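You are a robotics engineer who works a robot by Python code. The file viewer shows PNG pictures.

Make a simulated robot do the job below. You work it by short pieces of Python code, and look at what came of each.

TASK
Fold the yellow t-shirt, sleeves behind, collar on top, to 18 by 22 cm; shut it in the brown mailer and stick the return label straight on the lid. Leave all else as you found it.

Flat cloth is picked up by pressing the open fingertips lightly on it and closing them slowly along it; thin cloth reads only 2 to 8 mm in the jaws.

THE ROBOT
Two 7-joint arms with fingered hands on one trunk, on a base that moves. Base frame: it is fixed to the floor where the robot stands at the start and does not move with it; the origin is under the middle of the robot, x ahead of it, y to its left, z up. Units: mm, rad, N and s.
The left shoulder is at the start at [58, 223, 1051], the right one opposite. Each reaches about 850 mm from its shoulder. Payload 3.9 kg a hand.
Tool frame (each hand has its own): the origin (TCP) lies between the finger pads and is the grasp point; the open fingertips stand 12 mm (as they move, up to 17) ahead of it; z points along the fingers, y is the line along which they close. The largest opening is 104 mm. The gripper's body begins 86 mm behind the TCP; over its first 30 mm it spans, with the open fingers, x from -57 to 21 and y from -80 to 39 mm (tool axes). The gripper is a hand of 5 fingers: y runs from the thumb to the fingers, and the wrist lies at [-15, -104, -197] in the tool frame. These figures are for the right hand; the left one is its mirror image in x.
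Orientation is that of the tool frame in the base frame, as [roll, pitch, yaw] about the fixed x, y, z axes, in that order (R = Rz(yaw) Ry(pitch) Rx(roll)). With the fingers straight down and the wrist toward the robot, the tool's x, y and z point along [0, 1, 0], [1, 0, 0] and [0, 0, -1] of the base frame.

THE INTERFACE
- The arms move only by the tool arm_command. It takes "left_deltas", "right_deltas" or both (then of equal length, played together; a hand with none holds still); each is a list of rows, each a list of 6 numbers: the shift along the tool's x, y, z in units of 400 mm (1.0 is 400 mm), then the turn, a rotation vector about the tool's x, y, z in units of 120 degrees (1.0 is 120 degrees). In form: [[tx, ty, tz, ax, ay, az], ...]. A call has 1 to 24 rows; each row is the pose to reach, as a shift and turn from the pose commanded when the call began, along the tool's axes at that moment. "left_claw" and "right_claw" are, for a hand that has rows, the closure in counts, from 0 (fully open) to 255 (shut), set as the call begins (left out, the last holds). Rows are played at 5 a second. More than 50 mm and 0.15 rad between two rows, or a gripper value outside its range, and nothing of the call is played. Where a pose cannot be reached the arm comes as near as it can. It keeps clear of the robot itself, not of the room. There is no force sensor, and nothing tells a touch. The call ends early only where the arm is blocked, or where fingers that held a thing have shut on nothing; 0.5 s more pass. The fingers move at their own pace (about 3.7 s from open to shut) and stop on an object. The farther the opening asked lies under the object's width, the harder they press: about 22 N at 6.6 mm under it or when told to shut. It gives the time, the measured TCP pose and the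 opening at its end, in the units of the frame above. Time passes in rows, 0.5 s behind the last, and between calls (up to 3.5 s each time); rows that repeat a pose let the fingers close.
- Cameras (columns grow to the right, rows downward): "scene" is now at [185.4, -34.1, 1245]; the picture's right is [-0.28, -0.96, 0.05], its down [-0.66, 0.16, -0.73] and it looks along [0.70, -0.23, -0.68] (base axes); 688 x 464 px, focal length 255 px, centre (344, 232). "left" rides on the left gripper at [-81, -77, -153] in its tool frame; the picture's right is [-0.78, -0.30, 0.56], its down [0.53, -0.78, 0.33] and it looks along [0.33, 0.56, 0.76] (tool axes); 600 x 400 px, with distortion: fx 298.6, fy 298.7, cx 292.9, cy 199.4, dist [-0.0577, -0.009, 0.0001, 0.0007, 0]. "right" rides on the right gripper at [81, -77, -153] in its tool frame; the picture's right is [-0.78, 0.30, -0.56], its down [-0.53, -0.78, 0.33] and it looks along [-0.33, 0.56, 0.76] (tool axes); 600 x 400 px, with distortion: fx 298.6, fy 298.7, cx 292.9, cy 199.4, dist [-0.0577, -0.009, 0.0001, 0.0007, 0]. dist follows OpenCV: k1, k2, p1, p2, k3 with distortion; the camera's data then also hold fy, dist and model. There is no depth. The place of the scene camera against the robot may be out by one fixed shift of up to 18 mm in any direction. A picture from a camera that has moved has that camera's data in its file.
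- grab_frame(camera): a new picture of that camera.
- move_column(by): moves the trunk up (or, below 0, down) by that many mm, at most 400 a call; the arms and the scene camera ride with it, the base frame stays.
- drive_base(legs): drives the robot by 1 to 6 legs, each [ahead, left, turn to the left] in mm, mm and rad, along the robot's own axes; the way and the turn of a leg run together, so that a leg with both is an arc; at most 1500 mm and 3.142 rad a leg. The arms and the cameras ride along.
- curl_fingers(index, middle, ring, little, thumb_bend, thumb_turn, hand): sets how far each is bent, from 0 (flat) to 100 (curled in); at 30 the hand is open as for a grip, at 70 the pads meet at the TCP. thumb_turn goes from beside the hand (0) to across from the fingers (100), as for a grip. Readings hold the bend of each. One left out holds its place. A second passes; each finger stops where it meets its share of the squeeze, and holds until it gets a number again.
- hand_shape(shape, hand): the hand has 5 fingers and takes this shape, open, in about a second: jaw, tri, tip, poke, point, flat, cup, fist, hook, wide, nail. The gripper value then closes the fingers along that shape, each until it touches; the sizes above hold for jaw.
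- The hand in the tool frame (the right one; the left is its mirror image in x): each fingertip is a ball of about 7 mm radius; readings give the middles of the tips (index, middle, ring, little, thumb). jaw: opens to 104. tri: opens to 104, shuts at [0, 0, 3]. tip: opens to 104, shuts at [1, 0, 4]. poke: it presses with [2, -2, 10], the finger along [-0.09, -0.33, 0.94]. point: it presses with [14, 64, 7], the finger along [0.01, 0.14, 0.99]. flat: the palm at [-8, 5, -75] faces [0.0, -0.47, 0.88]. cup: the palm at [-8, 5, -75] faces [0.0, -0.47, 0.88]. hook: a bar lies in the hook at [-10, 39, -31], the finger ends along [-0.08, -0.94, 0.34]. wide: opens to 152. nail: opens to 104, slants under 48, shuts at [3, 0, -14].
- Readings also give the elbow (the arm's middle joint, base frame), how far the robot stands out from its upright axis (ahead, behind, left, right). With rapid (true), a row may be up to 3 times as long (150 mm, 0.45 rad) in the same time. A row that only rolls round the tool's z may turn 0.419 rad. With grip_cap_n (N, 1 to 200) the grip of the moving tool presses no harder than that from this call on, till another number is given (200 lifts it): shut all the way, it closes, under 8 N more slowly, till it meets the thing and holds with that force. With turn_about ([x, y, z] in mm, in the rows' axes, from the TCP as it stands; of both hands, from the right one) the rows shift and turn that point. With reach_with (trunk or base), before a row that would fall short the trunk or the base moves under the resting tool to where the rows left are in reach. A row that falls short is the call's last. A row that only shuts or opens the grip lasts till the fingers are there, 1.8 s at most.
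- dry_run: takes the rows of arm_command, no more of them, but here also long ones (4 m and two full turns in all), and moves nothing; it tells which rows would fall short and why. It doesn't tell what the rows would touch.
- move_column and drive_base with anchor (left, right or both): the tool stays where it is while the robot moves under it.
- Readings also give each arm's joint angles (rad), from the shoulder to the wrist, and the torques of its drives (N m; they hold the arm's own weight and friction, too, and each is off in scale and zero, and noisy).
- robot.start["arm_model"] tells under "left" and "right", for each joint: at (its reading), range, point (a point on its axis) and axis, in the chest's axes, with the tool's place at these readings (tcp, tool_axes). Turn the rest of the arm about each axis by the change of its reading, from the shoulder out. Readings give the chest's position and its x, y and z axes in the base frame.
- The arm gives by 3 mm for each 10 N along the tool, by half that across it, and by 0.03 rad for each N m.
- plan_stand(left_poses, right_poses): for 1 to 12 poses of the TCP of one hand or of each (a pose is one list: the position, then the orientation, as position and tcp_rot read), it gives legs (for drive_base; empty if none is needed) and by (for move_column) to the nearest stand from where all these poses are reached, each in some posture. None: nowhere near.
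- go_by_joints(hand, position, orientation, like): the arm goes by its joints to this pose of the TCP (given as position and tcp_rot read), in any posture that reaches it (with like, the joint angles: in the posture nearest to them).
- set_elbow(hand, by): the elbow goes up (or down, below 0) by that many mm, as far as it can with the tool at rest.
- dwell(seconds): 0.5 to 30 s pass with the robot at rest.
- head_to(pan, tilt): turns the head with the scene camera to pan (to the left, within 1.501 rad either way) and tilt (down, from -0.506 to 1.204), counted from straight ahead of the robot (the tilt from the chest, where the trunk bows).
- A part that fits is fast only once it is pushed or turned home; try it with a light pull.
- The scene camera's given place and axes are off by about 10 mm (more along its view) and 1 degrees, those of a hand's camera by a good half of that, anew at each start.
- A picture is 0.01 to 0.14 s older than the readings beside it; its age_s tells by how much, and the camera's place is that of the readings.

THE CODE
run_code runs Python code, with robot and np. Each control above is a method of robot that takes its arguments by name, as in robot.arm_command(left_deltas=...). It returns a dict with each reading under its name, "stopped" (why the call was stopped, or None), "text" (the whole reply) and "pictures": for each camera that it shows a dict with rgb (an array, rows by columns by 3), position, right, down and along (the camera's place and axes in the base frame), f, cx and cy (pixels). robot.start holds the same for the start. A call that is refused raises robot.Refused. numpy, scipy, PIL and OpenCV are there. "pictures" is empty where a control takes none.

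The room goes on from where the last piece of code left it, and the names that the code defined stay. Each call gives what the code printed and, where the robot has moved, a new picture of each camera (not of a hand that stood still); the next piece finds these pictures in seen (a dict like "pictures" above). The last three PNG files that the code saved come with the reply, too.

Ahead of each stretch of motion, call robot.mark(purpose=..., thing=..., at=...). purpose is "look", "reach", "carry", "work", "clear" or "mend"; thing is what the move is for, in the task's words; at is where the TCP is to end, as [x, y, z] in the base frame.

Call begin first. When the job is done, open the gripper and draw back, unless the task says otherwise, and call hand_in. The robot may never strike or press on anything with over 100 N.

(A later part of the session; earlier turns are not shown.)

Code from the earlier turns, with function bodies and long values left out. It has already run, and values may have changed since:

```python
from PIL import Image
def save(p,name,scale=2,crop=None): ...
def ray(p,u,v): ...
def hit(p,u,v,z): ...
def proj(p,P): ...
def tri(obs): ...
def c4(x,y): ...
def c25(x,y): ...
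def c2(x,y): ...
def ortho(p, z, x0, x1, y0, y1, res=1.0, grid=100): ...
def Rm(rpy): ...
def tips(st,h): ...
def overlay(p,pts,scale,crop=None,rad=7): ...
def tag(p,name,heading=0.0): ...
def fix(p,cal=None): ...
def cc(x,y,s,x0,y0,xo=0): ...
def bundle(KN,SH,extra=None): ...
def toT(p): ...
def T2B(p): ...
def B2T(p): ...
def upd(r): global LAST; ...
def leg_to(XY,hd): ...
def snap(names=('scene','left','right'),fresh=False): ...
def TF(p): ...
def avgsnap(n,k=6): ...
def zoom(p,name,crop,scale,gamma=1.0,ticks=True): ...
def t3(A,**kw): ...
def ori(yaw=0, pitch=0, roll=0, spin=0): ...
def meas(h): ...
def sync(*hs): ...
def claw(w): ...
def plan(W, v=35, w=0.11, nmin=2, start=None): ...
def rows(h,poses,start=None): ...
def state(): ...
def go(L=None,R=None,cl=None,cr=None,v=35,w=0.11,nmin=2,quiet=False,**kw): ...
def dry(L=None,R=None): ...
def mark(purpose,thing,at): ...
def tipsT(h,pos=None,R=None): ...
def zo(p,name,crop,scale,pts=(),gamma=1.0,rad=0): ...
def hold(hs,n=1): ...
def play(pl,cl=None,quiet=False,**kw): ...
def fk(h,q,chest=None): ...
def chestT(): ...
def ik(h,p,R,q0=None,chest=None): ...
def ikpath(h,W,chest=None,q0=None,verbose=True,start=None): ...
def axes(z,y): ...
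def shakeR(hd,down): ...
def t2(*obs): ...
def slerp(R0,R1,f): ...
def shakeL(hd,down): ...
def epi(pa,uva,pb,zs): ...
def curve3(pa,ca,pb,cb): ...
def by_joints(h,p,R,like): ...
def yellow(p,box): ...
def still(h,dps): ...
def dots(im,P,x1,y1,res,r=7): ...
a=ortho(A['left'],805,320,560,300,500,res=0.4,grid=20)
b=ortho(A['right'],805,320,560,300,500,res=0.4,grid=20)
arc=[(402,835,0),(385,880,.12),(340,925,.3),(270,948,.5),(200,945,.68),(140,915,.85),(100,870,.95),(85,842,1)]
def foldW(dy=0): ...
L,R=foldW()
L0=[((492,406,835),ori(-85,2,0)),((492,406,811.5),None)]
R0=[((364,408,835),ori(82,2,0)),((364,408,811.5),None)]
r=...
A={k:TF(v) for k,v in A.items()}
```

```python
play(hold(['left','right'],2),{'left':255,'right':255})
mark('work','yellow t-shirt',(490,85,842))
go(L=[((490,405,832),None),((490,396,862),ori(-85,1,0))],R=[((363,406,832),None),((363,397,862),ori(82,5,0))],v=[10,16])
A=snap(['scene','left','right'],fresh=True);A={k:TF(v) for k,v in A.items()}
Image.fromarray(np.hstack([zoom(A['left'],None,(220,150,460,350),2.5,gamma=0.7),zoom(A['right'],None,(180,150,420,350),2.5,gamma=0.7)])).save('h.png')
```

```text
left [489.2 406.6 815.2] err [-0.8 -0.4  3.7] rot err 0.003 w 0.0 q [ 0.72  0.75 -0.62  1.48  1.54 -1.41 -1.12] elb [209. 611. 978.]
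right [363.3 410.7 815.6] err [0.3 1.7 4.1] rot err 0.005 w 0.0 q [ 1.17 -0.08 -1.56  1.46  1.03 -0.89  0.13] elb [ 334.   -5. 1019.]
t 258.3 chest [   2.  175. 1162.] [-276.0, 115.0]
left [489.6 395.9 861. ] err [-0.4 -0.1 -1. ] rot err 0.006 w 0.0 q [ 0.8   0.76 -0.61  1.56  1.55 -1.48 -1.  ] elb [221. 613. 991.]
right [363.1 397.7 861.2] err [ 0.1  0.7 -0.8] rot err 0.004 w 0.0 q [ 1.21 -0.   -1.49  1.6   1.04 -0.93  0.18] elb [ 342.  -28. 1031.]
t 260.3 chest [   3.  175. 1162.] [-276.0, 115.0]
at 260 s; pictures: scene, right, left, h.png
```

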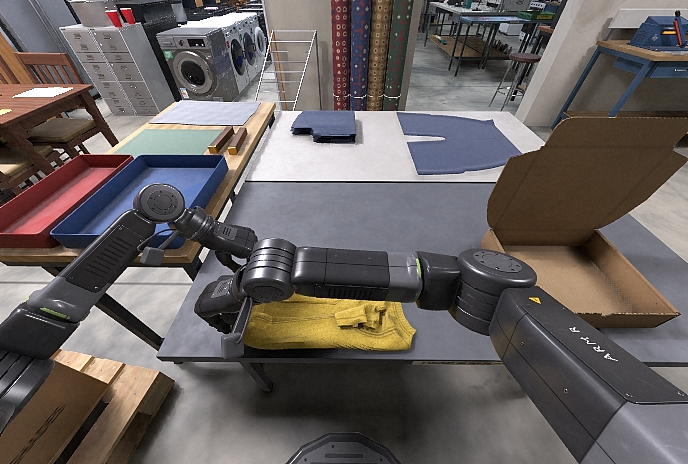

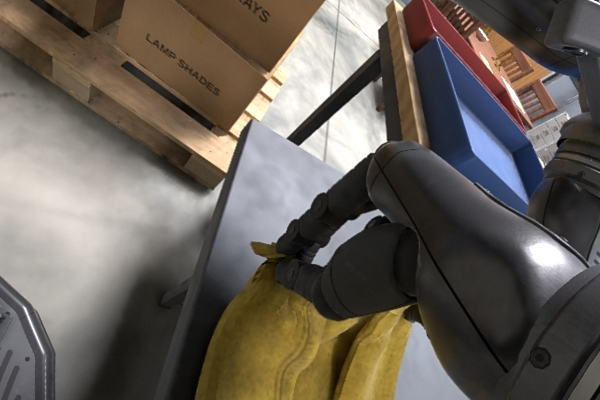

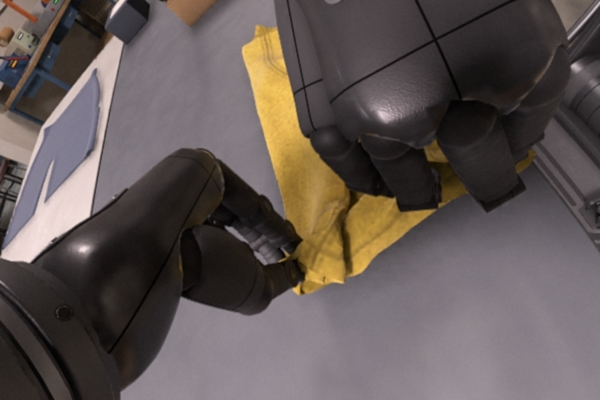

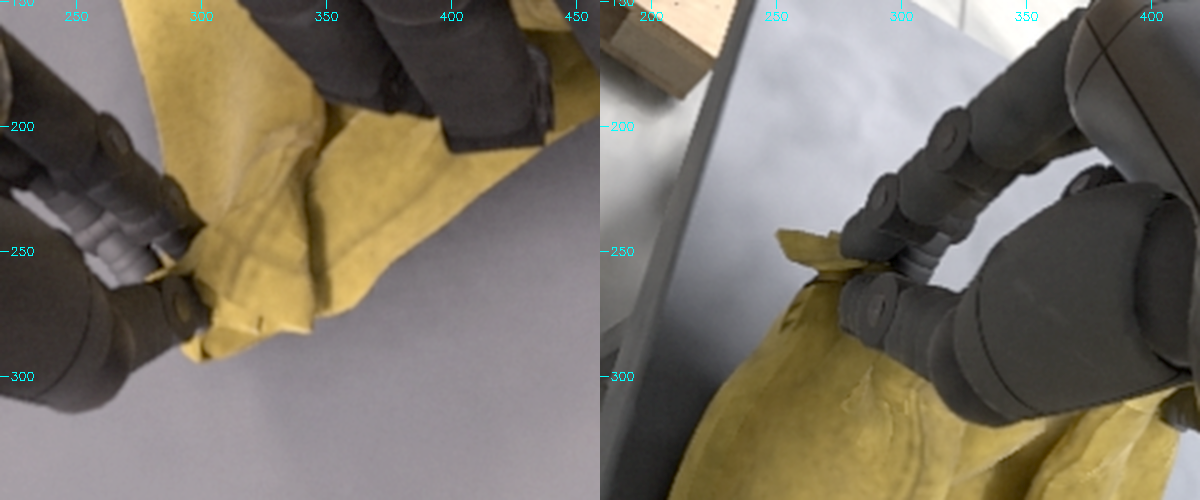

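```python
S=A['scene']
Image.fromarray(ortho(S,803,300,600,-50,450,res=0.5,grid=50)).save('o.png')
```

```text
at 260 s; pictures: o.png
```

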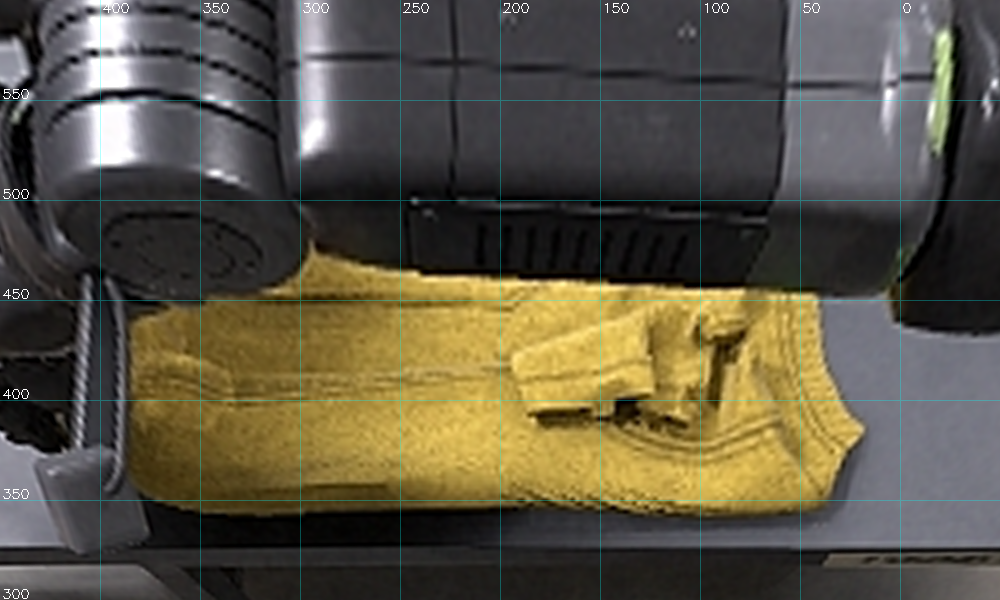

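```python
arc=[(372,895,.18),(325,936,.34),(260,954,.52),(200,947,.68),(150,920,.83),(116,880,.94),(100,848,1)]
L=[((491,y,z),ori(-85+5*f,3-28*f,0)) for y,z,f in arc]
R=[((363,y+1,z),ori(82-4*f,2+38*f,0)) for y,z,f in arc]
go(L=L,R=R,v=26)
A=snap(['scene','left','right'],fresh=True);A={k:TF(v) for k,v in A.items()}
S=A['scene']
Image.fromarray(ortho(S,803,300,600,-50,350,res=0.45,grid=50)).save('o.png')
```

```text
left [489.9  99.6 846.5] err [-1.1 -0.4 -1.5] rot err 0.010 w 0.0 q [ 1.2  -0.02 -1.19  1.18  1.09 -1.54 -0.33] elb [ 343.  369. 1032.]
right [362.8 101.4 847.1] err [-0.2  0.4 -0.9] rot err 0.006 w 0.0 q [ 0.46  1.   -0.94  2.01  2.26 -0.49 -1.45] elb [ 128. -318.  990.]
t 264.7 chest [   3.  171. 1161.] [-276.0, 115.0]
at 265 s; pictures: scene, right, left, o.png
```

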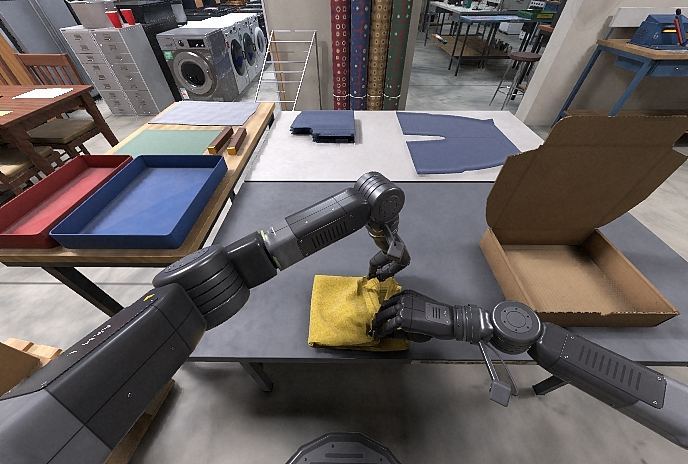

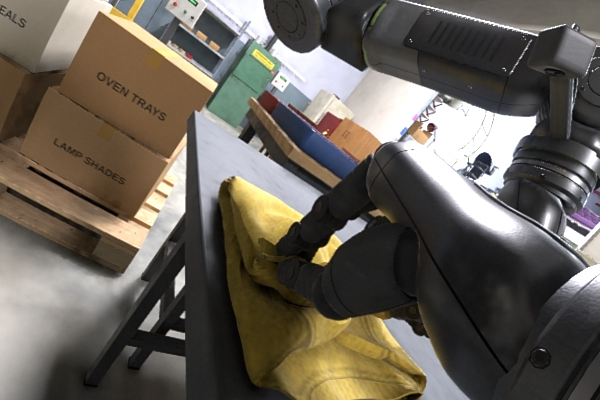

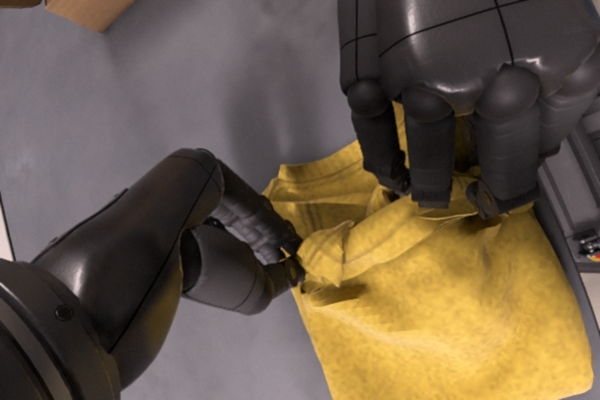

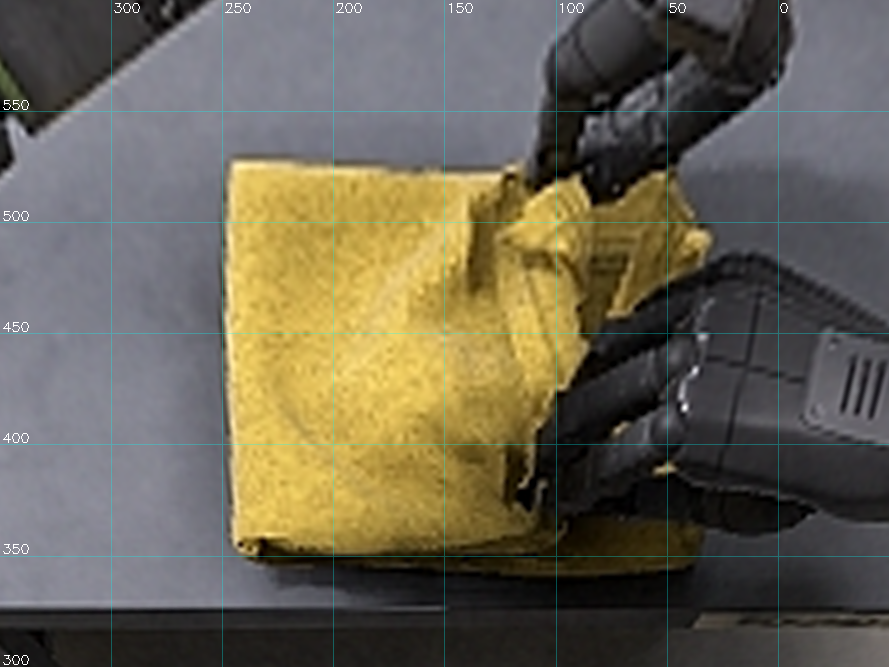

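```python
mark('work','yellow t-shirt',(492,74,834))
go(L=[((492,74,834),ori(-80,-28,0))],R=[((361,74,835),ori(78,45,0))],v=10)
A=snap(['scene','left','right'],fresh=True);A={k:TF(v) for k,v in A.items()}
S=A['scene']
Image.fromarray(ortho(S,806,300,600,-50,350,res=0.45,grid=50)).save('o.png')
```

```text
left [490.9  73.8 833.1] err [-1.1 -0.2 -0.9] rot err 0.004 w 0.0 q [ 1.29 -0.12 -1.38  1.    1.23 -1.44 -0.31] elb [ 349.  337. 1061.]
right [360.7  75.3 834.1] err [-0.3  1.3 -0.9] rot err 0.005 w 0.0 q [ 0.26  0.98 -0.76  1.91  2.45 -0.64 -1.72] elb [  97. -315.  975.]
t 266.1 chest [   3.  171. 1162.] [-276.0, 115.0]
at 266 s; pictures: scene, right, left, o.png
```

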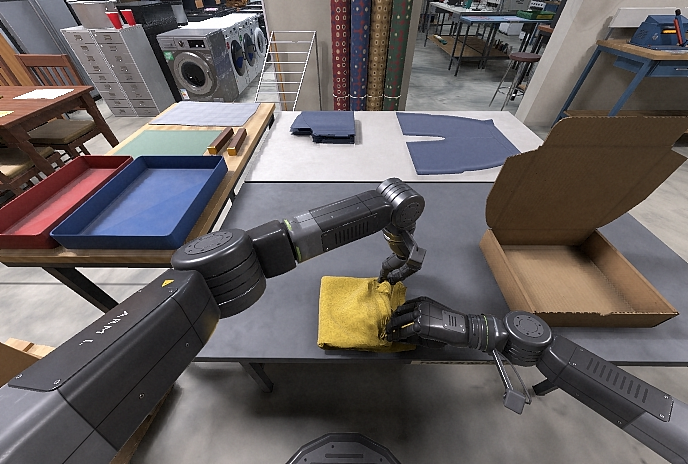

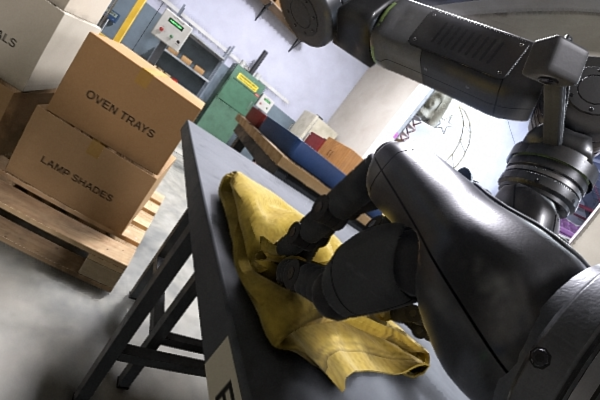

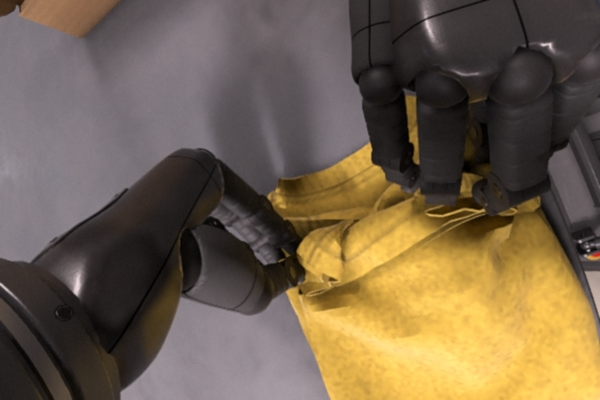

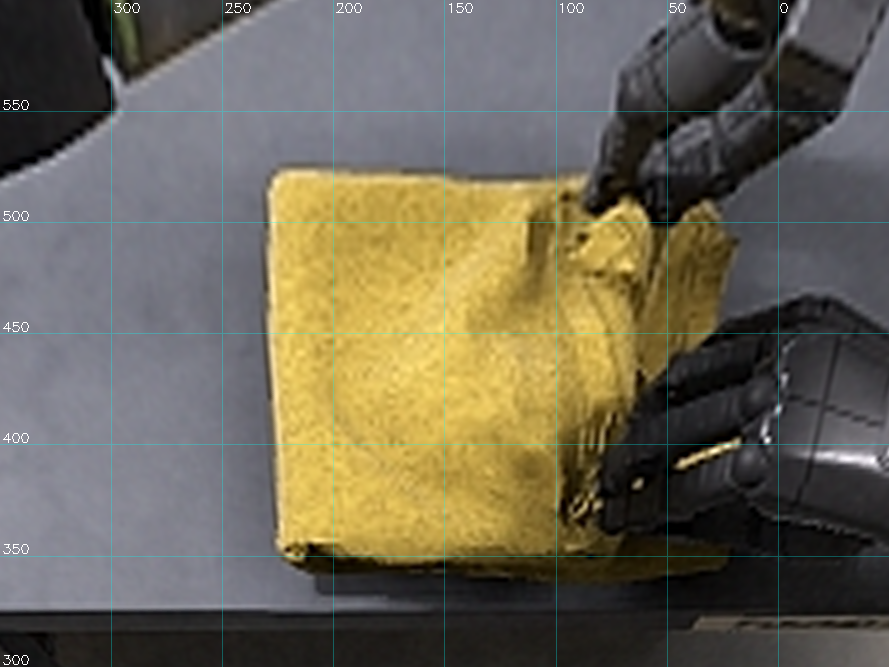

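```python
mark('clear','yellow t-shirt',(492,40,870))
pl={'left':still('left',[(0,-1.0*i,1.4*i) for i in range(1,9)]),'right':still('right',[(0,-1.0*i,1.7*i) for i in range(1,9)])}
play(pl,{'left':claw(40),'right':claw(40)})
A=snap(['scene','left','right'],fresh=True);A={k:TF(v) for k,v in A.items()}
Image.fromarray(np.hstack([zoom(A['left'],None,(220,130,560,350),2.2,gamma=0.8),zoom(A['right'],None,(200,150,420,370),2.2,gamma=0.7)])).save('h.png')
```

```text
left [491.1  66.1 843.5] err [-0.9  0.1 -1.7] rot err 0.005 w 38.9 q [ 1.37 -0.13 -1.48  0.98  1.35 -1.39 -0.29] elb [ 355.  332. 1084.]
right [361.2  66.7 847.6] err [ 0.2  0.7 -1. ] rot err 0.005 w 40.3 q [ 0.26  1.02 -0.74  1.94  2.47 -0.64 -1.7 ] elb [  96. -322.  985.]
t 268.1 chest [   3.  170. 1162.] [-276.0, 115.0]
at 268 s; pictures: scene, right, left, h.png
```

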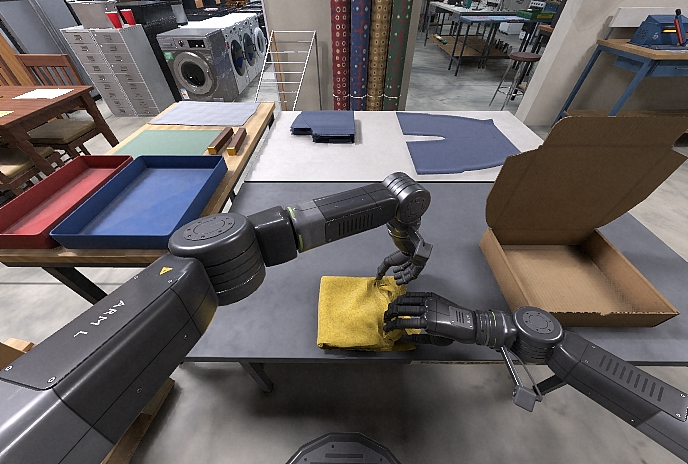

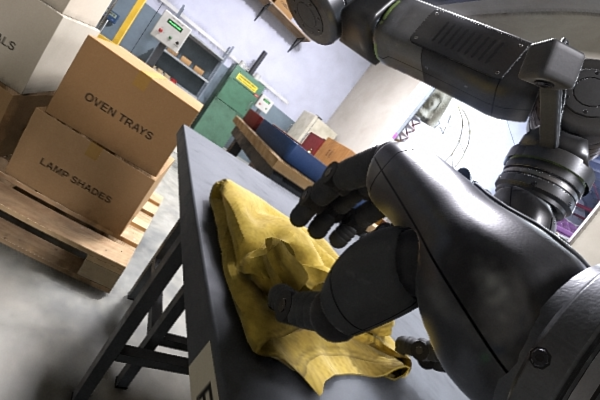

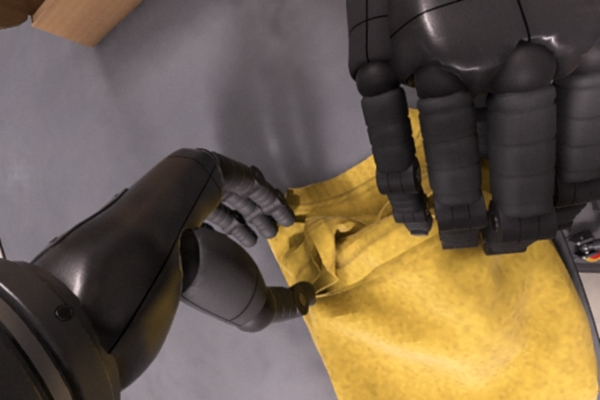

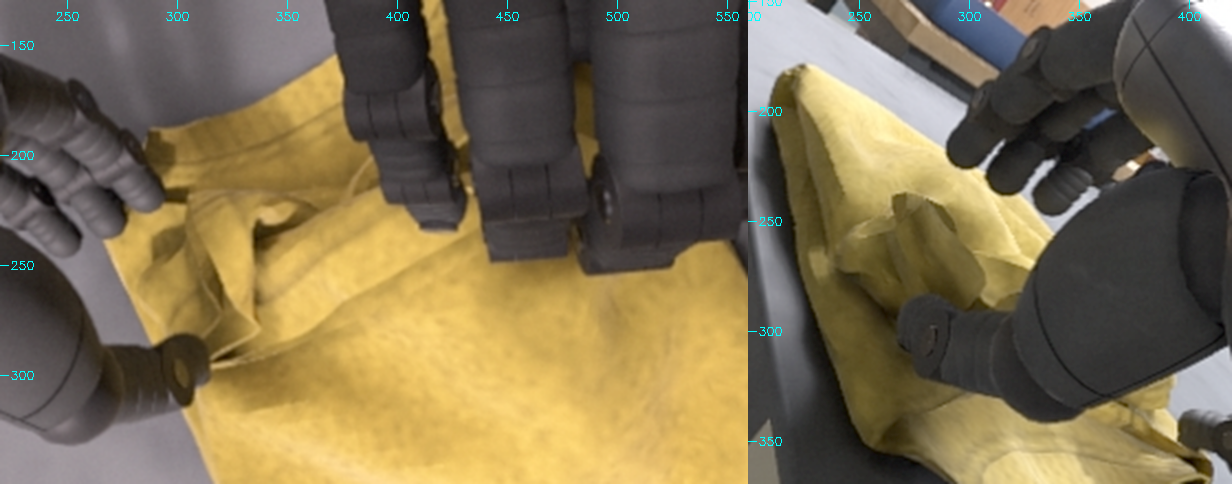

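```python
S=TF(avgsnap('scene',4))
zoom(S,'s.png',(305,265,435,360),8)
zoom(A['left'],'l.png',(260,150,600,400),3.2,gamma=0.9)
print(tipsT('left').round(),tipsT('right').round(),A['left']['position'],S['position'])
```

```text
[[489.  44. 827.]
 [505.  46. 827.]
 [522.  47. 830.]
 [539.  43. 841.]
 [486.  92. 854.]] [[360.  90. 863.]
 [376.  85. 864.]
 [392.  79. 867.]
 [406.  70. 877.]
 [358.  50. 826.]] [ 405.64   48.88 1024.92] [ 144.25  165.02 1341.48]
at 268 s; pictures: s.png, l.png
```

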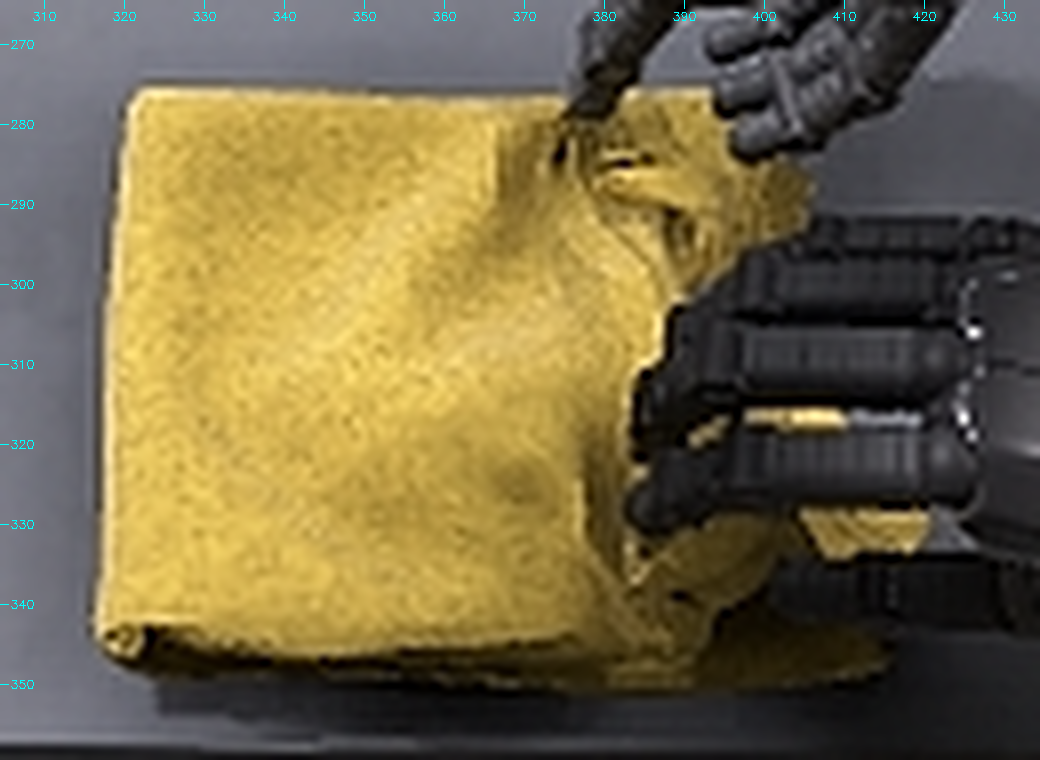

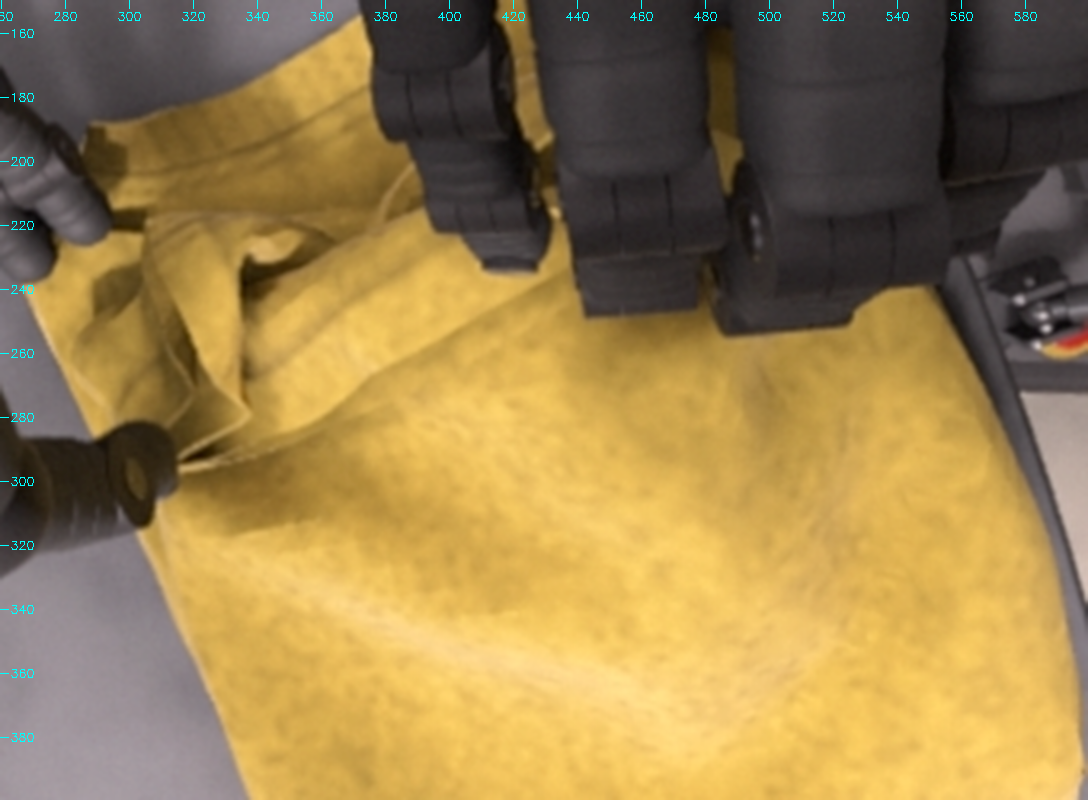

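```python
A['scene']=S
print(t3(A,left=(316,297),scene=(374.5,284)))
print(t3(A,left=(337,279),scene=(379,288.5)))
print(t3(A,left=(330,316),scene=(367,290)))
for z in (815,825,835,845):
    print(z,[hit(A['left'],u,v,z).round() for u,v in [(316,297),(355,283),(400,257),(440,238)]],[hit(S,u,v,z).round() for u,v in [(375,290),(377,297),(382,303),(377,322),(378,333)]])
for z in (820,830,840,850):
    print(z,[hit(A['right'],u,v,z).round() for u,v in [(270,238),(242,258),(232,270),(285,241)]])
zoom(A['right'],'r.png',(200,170,420,400),4.5,gamma=0.6)
```

```text
(array([484.8, 100.3, 833.6]), [4.1, 4.1])
(array([465. ,  91.7, 842.1]), [2.2, 2.2])
(array([482.5, 118.5, 818.7]), [8.3, 8.3])
815 [array([497., 108., 815.]), array([465., 106., 815.]), array([428.,  99., 815.]), array([400.,  95., 815.])] [array([476.,  96., 815.]), array([457.,  93., 815.]), array([442.,  83., 815.]), array([396.,  98., 815.]), array([372.,  98., 815.])]
825 [array([493., 105., 825.]), array([462., 104., 825.]), array([427.,  96., 825.]), array([400.,  93., 825.])] [array([470.,  98., 825.]), array([451.,  95., 825.]), array([436.,  85., 825.]), array([392.,  99., 825.]), array([368.,  99., 825.])]
835 [array([488., 102., 835.]), array([459., 101., 835.]), array([426.,  94., 835.]), array([401.,  91., 835.])] [array([463.,  99., 835.]), array([445.,  96., 835.]), array([431.,  86., 835.]), array([387., 101., 835.]), array([364., 100., 835.])]
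845 [array([484.,  99., 845.]), array([456.,  98., 845.]), array([425.,  92., 845.]), array([401.,  89., 845.])] [array([457., 100., 845.]), array([439.,  97., 845.]), array([425.,  88., 845.]), array([382., 102., 845.]), array([359., 102., 845.])]
820 [array([391., 149., 820.]), array([344.,  89., 820.]), array([332.,  70., 820.]), array([415., 160., 820.])]
830 [array([373., 121., 830.]), array([332.,  69., 830.]), array([322.,  52., 830.]), array([394., 132., 830.])]
840 [array([355.,  94., 840.]), array([320.,  49., 840.]), array([311.,  34., 840.]), array([374., 103., 840.])]
850 [array([338.,  67., 850.]), array([308.,  29., 850.]), array([301.,  17., 850.]), array([353.,  74., 850.])]
at 268 s; pictures: r.png
```

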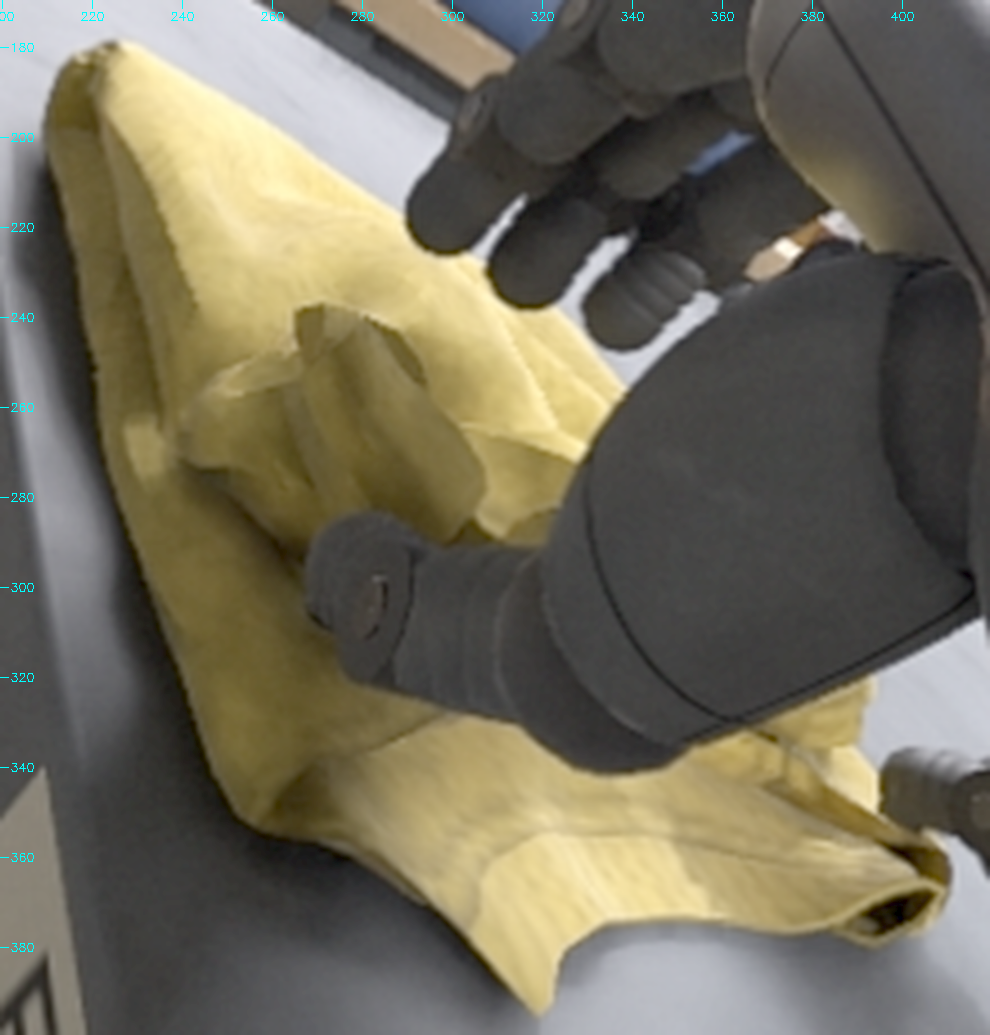

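```python
RL=ori(-84,14,0);RR=ori(82,-8,0)
print(tipsT('left',(486,90,838),RL).round(),tipsT('right',(368,86,841),RR).round())
L=[((488,82,862),ori(-83,-5,0)),((484,96,848),RL),((483,92,837),RL),((483,50,834),RL),((483,15,830),RL),((483,5,865),RL)]
R=[((364,78,862),ori(80,15,0)),((366,91,851),RR),((366,87,840),RR),((366,48,836),RR),((366,13,830),RR),((366,3,865),RR)]
ikpath('left',L);ikpath('right',R)
r=dry(L=L,R=R)
```

```text
[[483.  63. 841.]
 [499.  64. 840.]
 [516.  67. 845.]
 [531.  70. 856.]
 [483. 116. 828.]] [[365. 113. 833.]
 [382. 110. 834.]
 [399. 109. 838.]
 [415. 111. 849.]
 [364.  58. 841.]]
left [488.  82. 862.] err 0.0 q [ 1.3   0.19 -1.4   1.37  1.42 -1.08 -0.34] margin 0.59 j2 elb [ 351.  438. 1062.] wr [ 496.  141. 1021.]
left [484.  96. 848.] err 0.0 q [ 1.08  0.37 -1.25  1.5   1.52 -0.84 -0.6 ] margin 0.77 j2 elb [ 312.  496. 1006.] wr [488. 203. 979.]
left [483.  92. 837.] err 0.0 q [ 1.06  0.36 -1.25  1.48  1.51 -0.83 -0.62] margin 0.76 j2 elb [310. 491. 999.] wr [487. 199. 968.]
left [483.  50. 834.] err 0.0 q [ 1.07  0.24 -1.27  1.4   1.46 -0.81 -0.57] margin 0.65 j2 elb [320. 455. 998.] wr [487. 157. 965.]
left [483.  15. 830.] err 0.0 q [ 1.09  0.15 -1.31  1.31  1.45 -0.78 -0.55] margin 0.55 j2 elb [ 326.  425. 1001.] wr [487. 122. 961.]
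left [483.   5. 865.] err 0.0 q [ 1.17  0.14 -1.32  1.34  1.46 -0.8  -0.47] margin 0.54 j2 elb [ 337.  421. 1022.] wr [487. 112. 996.]
right [364.  78. 862.] err 0.0 q [ 0.65  0.96 -0.89  2.13  1.51 -0.87 -0.58] margin 0.38 j4 elb [ 165. -311. 1003.] wr [360. -32. 992.]
right [366.  91. 851.] err 0.0 q [ 0.99  0.75 -1.17  2.1   1.26 -1.25 -0.22] margin 0.42 j4 elb [ 250. -261. 1018.] wr [ 374.   40. 1013.]
right [366.  87. 840.] err 0.0 q [ 1.01  0.77 -1.23  2.09  1.26 -1.19 -0.23] margin 0.43 j4 elb [ 248. -266. 1024.] wr [ 374.   36. 1002.]
right [366.  48. 836.] err 0.0 q [ 1.01  0.89 -1.23  2.1   1.33 -1.14 -0.33] margin 0.41 j4 elb [ 224. -295. 1039.] wr [374.  -3. 998.]
right [366.  13. 830.] err 0.0 q [ 0.99  1.   -1.23  2.09  1.39 -1.1  -0.44] margin 0.42 j4 elb [ 202. -316. 1051.] wr [374. -38. 992.]
right [366.   3. 865.] err 0.0 q [ 1.06  1.04 -1.21  2.13  1.48 -1.14 -0.44] margin 0.38 j4 elb [ 199. -324. 1070.] wr [ 374.  -48. 1027.]
every row is in reach
left fingertips at the last pose, as now bent (base frame): [[457.0, 144.0, 866.0], [472.0, 152.0, 866.0], [487.0, 159.0, 870.0], [500.0, 168.0, 882.0], [439.0, 195.0, 854.0]]
right fingertips at the last pose, as now bent (base frame): [[331.0, 154.0, 857.0], [347.0, 158.0, 857.0], [363.0, 162.0, 861.0], [378.0, 170.0, 872.0], [348.0, 103.0, 865.0]]
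at 268 s; pictures: scene
```

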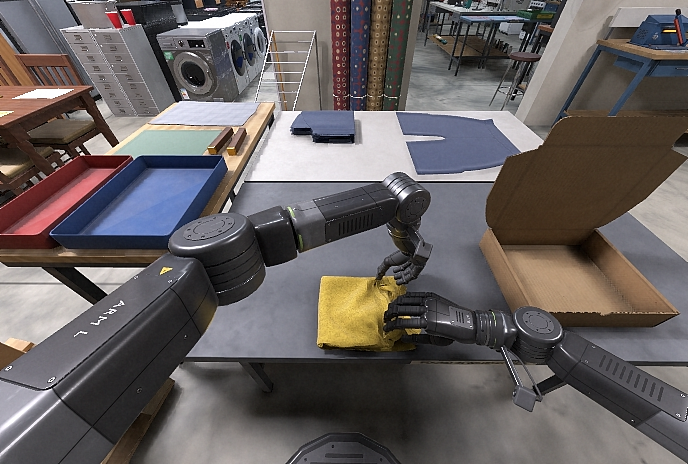

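```python
mark('work','yellow t-shirt',(483,15,830))
go(L=L,R=R,v=[20,20,10,14,14,20],w=0.12)
A=snap(['scene','left','right'],fresh=True);A={k:TF(v) for k,v in A.items()}
S=A['scene']
Image.fromarray(ortho(S,806,300,600,-50,350,res=0.45,grid=50)).save('o.png')
```

```text
left [481.6   4.6 863.4] err [-1.4 -0.4 -1.6] rot err 0.006 w 38.9 q [ 1.12  0.13 -1.26  1.35  1.4  -0.85 -0.48] elb [ 333.  420. 1010.]
right [366.    3.5 864.1] err [ 0.   0.5 -0.9] rot err 0.004 w 40.3 q [ 1.16  1.06 -1.32  2.14  1.5  -1.09 -0.43] elb [ 204. -326. 1085.]
t 272.2 chest [   3.  171. 1162.] [-276.0, 115.0]
at 272 s; pictures: scene, right, left, o.png
```

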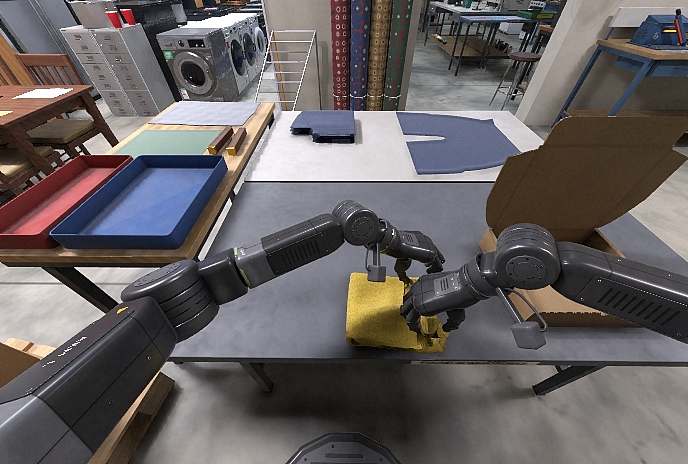

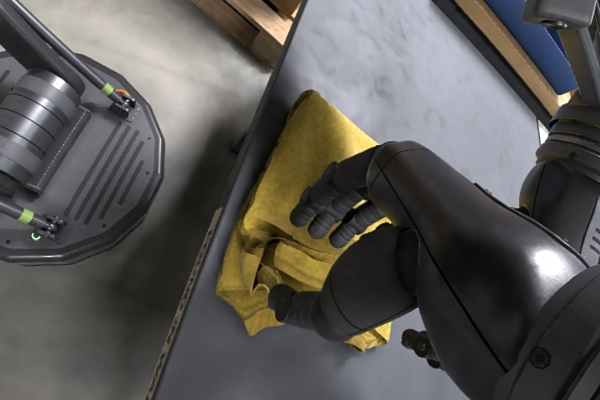

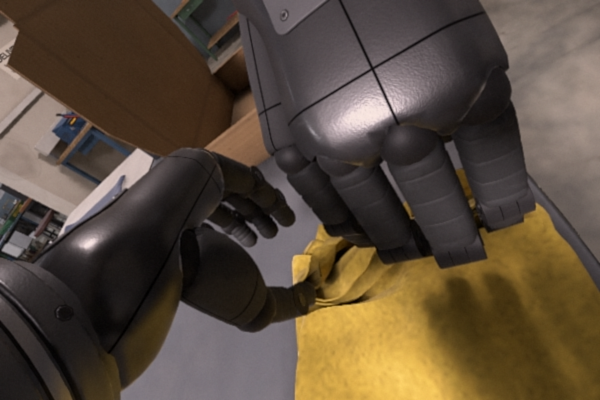

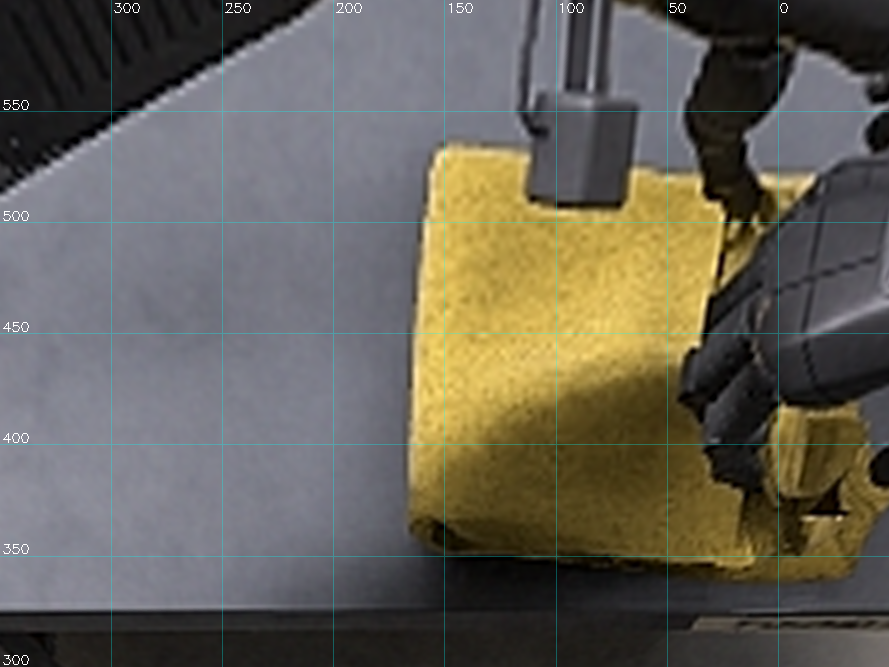

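```python
zoom(A['right'],'r.png',(200,70,420,370),3.4,gamma=0.7)
zoom(A['left'],'l.png',(270,190,600,400),3.2,gamma=0.8)
S=TF(avgsnap('scene',4));zoom(S,'s.png',(335,260,465,365),8)
```

```text
at 272 s; pictures: r.png, l.png, s.png
```

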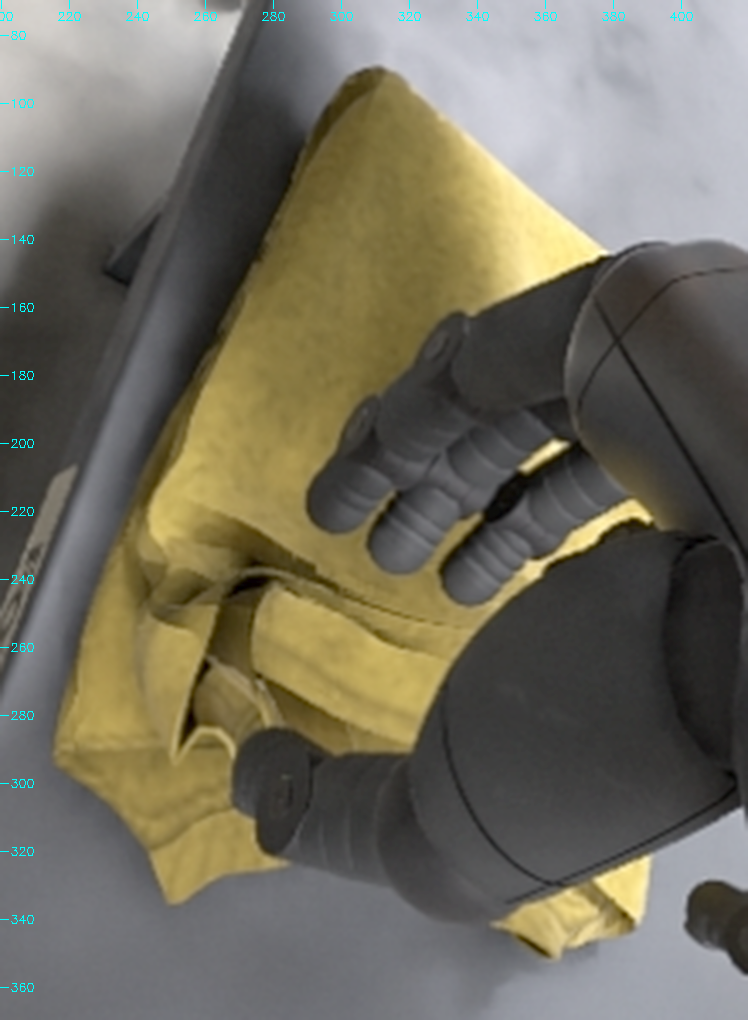

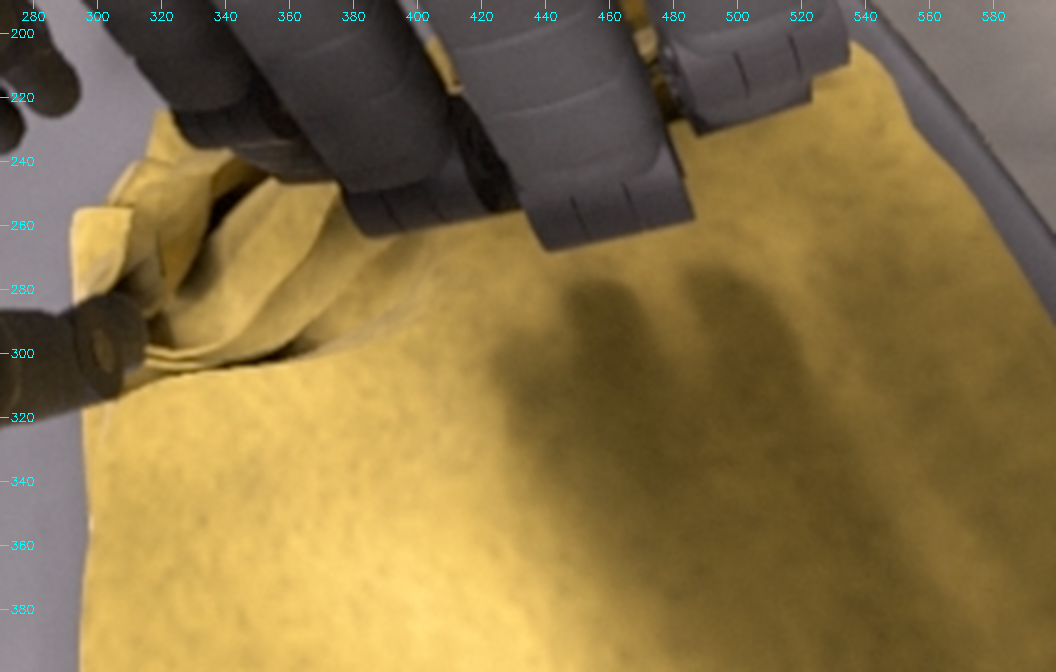

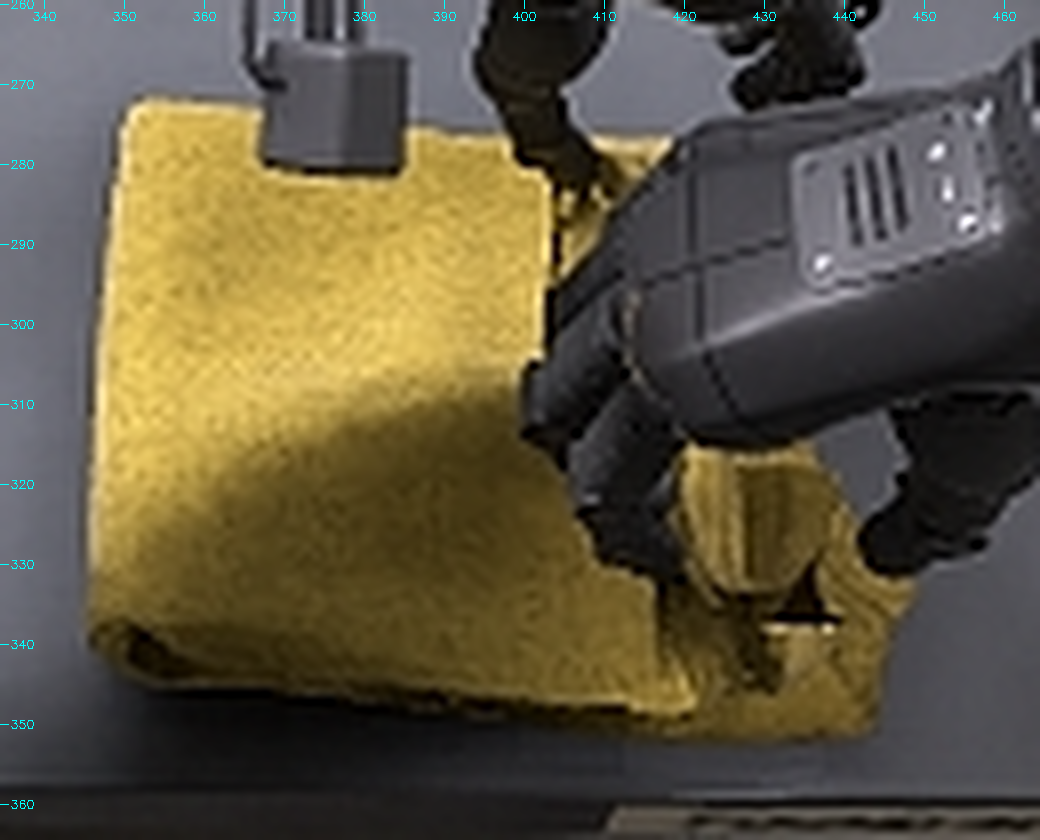

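```python
mark('mend','yellow t-shirt',(483,-25,895))
go(L=[((483,-25,895),ori(-84,-5,0))],R=[((366,-50,890),ori(82,25,0))],v=25,w=0.12)
A=snap(['scene','left','right'],fresh=True);A={k:TF(v) for k,v in A.items()}
S=A['scene']=TF(avgsnap('scene',4))
Image.fromarray(ortho(S,815,310,560,-90,200,res=0.3,grid=20)).save('o.png')
```

```text
left [482.2 -24.5 893.2] err [-0.8  0.5 -1.8] rot err 0.009 w 38.9 q [ 1.42 -0.11 -1.47  1.09  1.52 -1.05 -0.32] elb [ 359.  340. 1099.]
right [365.9 -48.7 889.1] err [-0.1  1.3 -0.9] rot err 0.006 w 40.3 q [ 0.82  1.39 -1.13  1.97  2.45 -0.8  -1.48] elb [ 102. -369. 1111.]
t 273.9 chest [   3.  170. 1162.] [-276.0, 115.0]
at 274 s; pictures: scene, right, left, o.png
```

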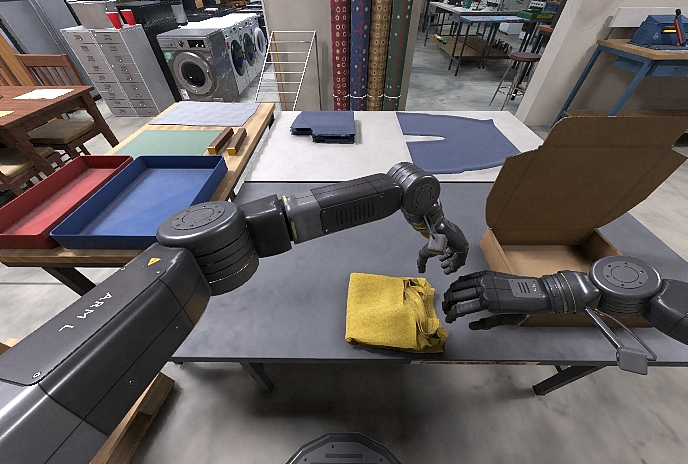

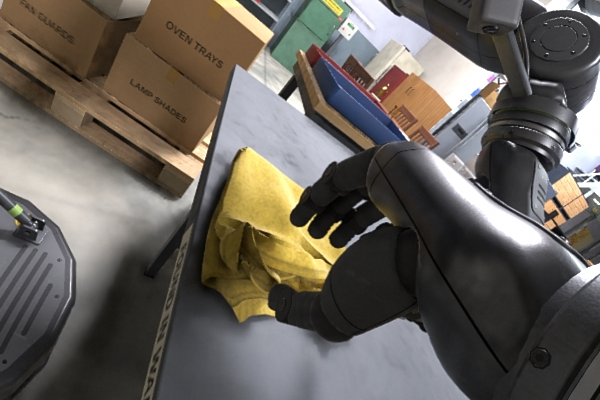

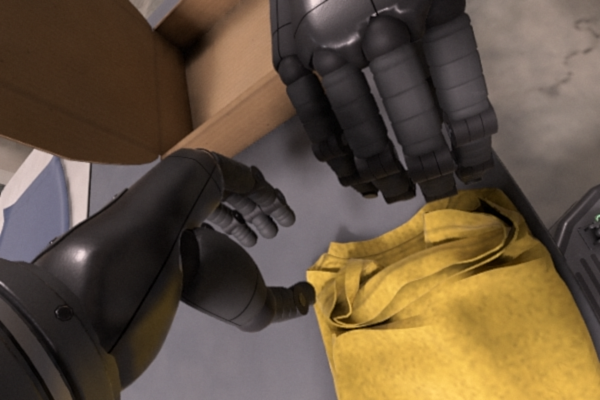

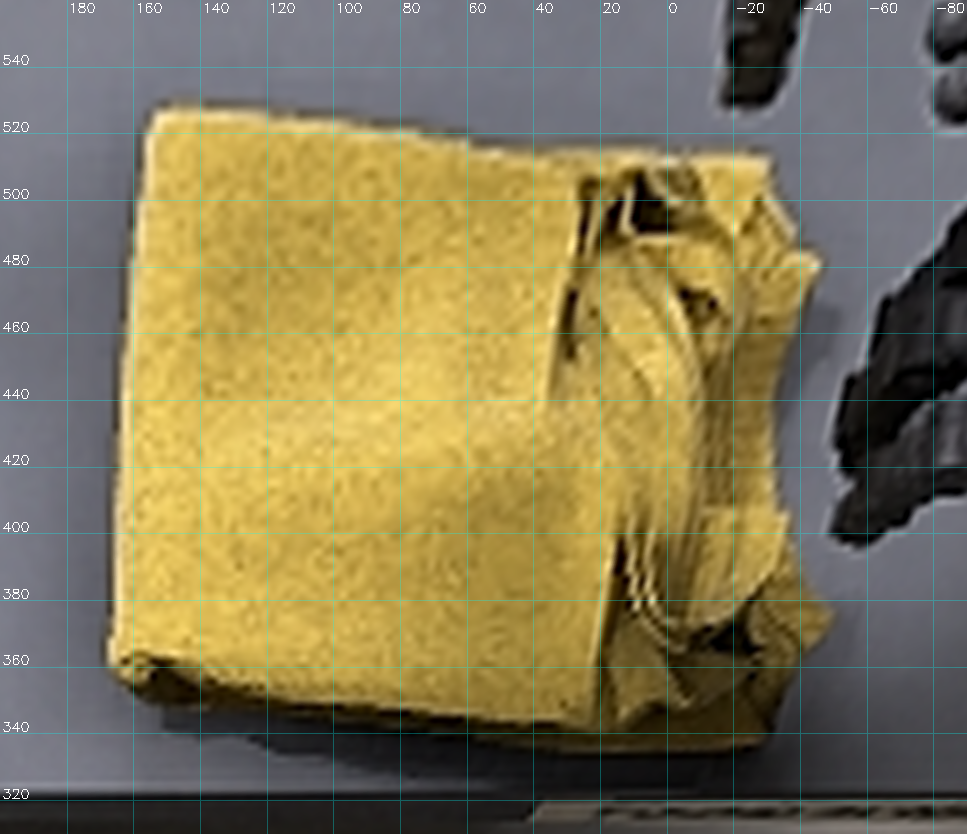

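```python
A['left']=TF(avgsnap('left',3));A['right']=TF(avgsnap('right',3))
zoom(A['left'],'l.png',(295,175,565,350),4.2,gamma=0.9)
zoom(A['right'],'r.png',(190,190,345,335),6.5,gamma=0.7)
zoom(S,'s.png',(390,268,455,358),11)
```

```text
at 274 s; pictures: l.png, r.png, s.png
```

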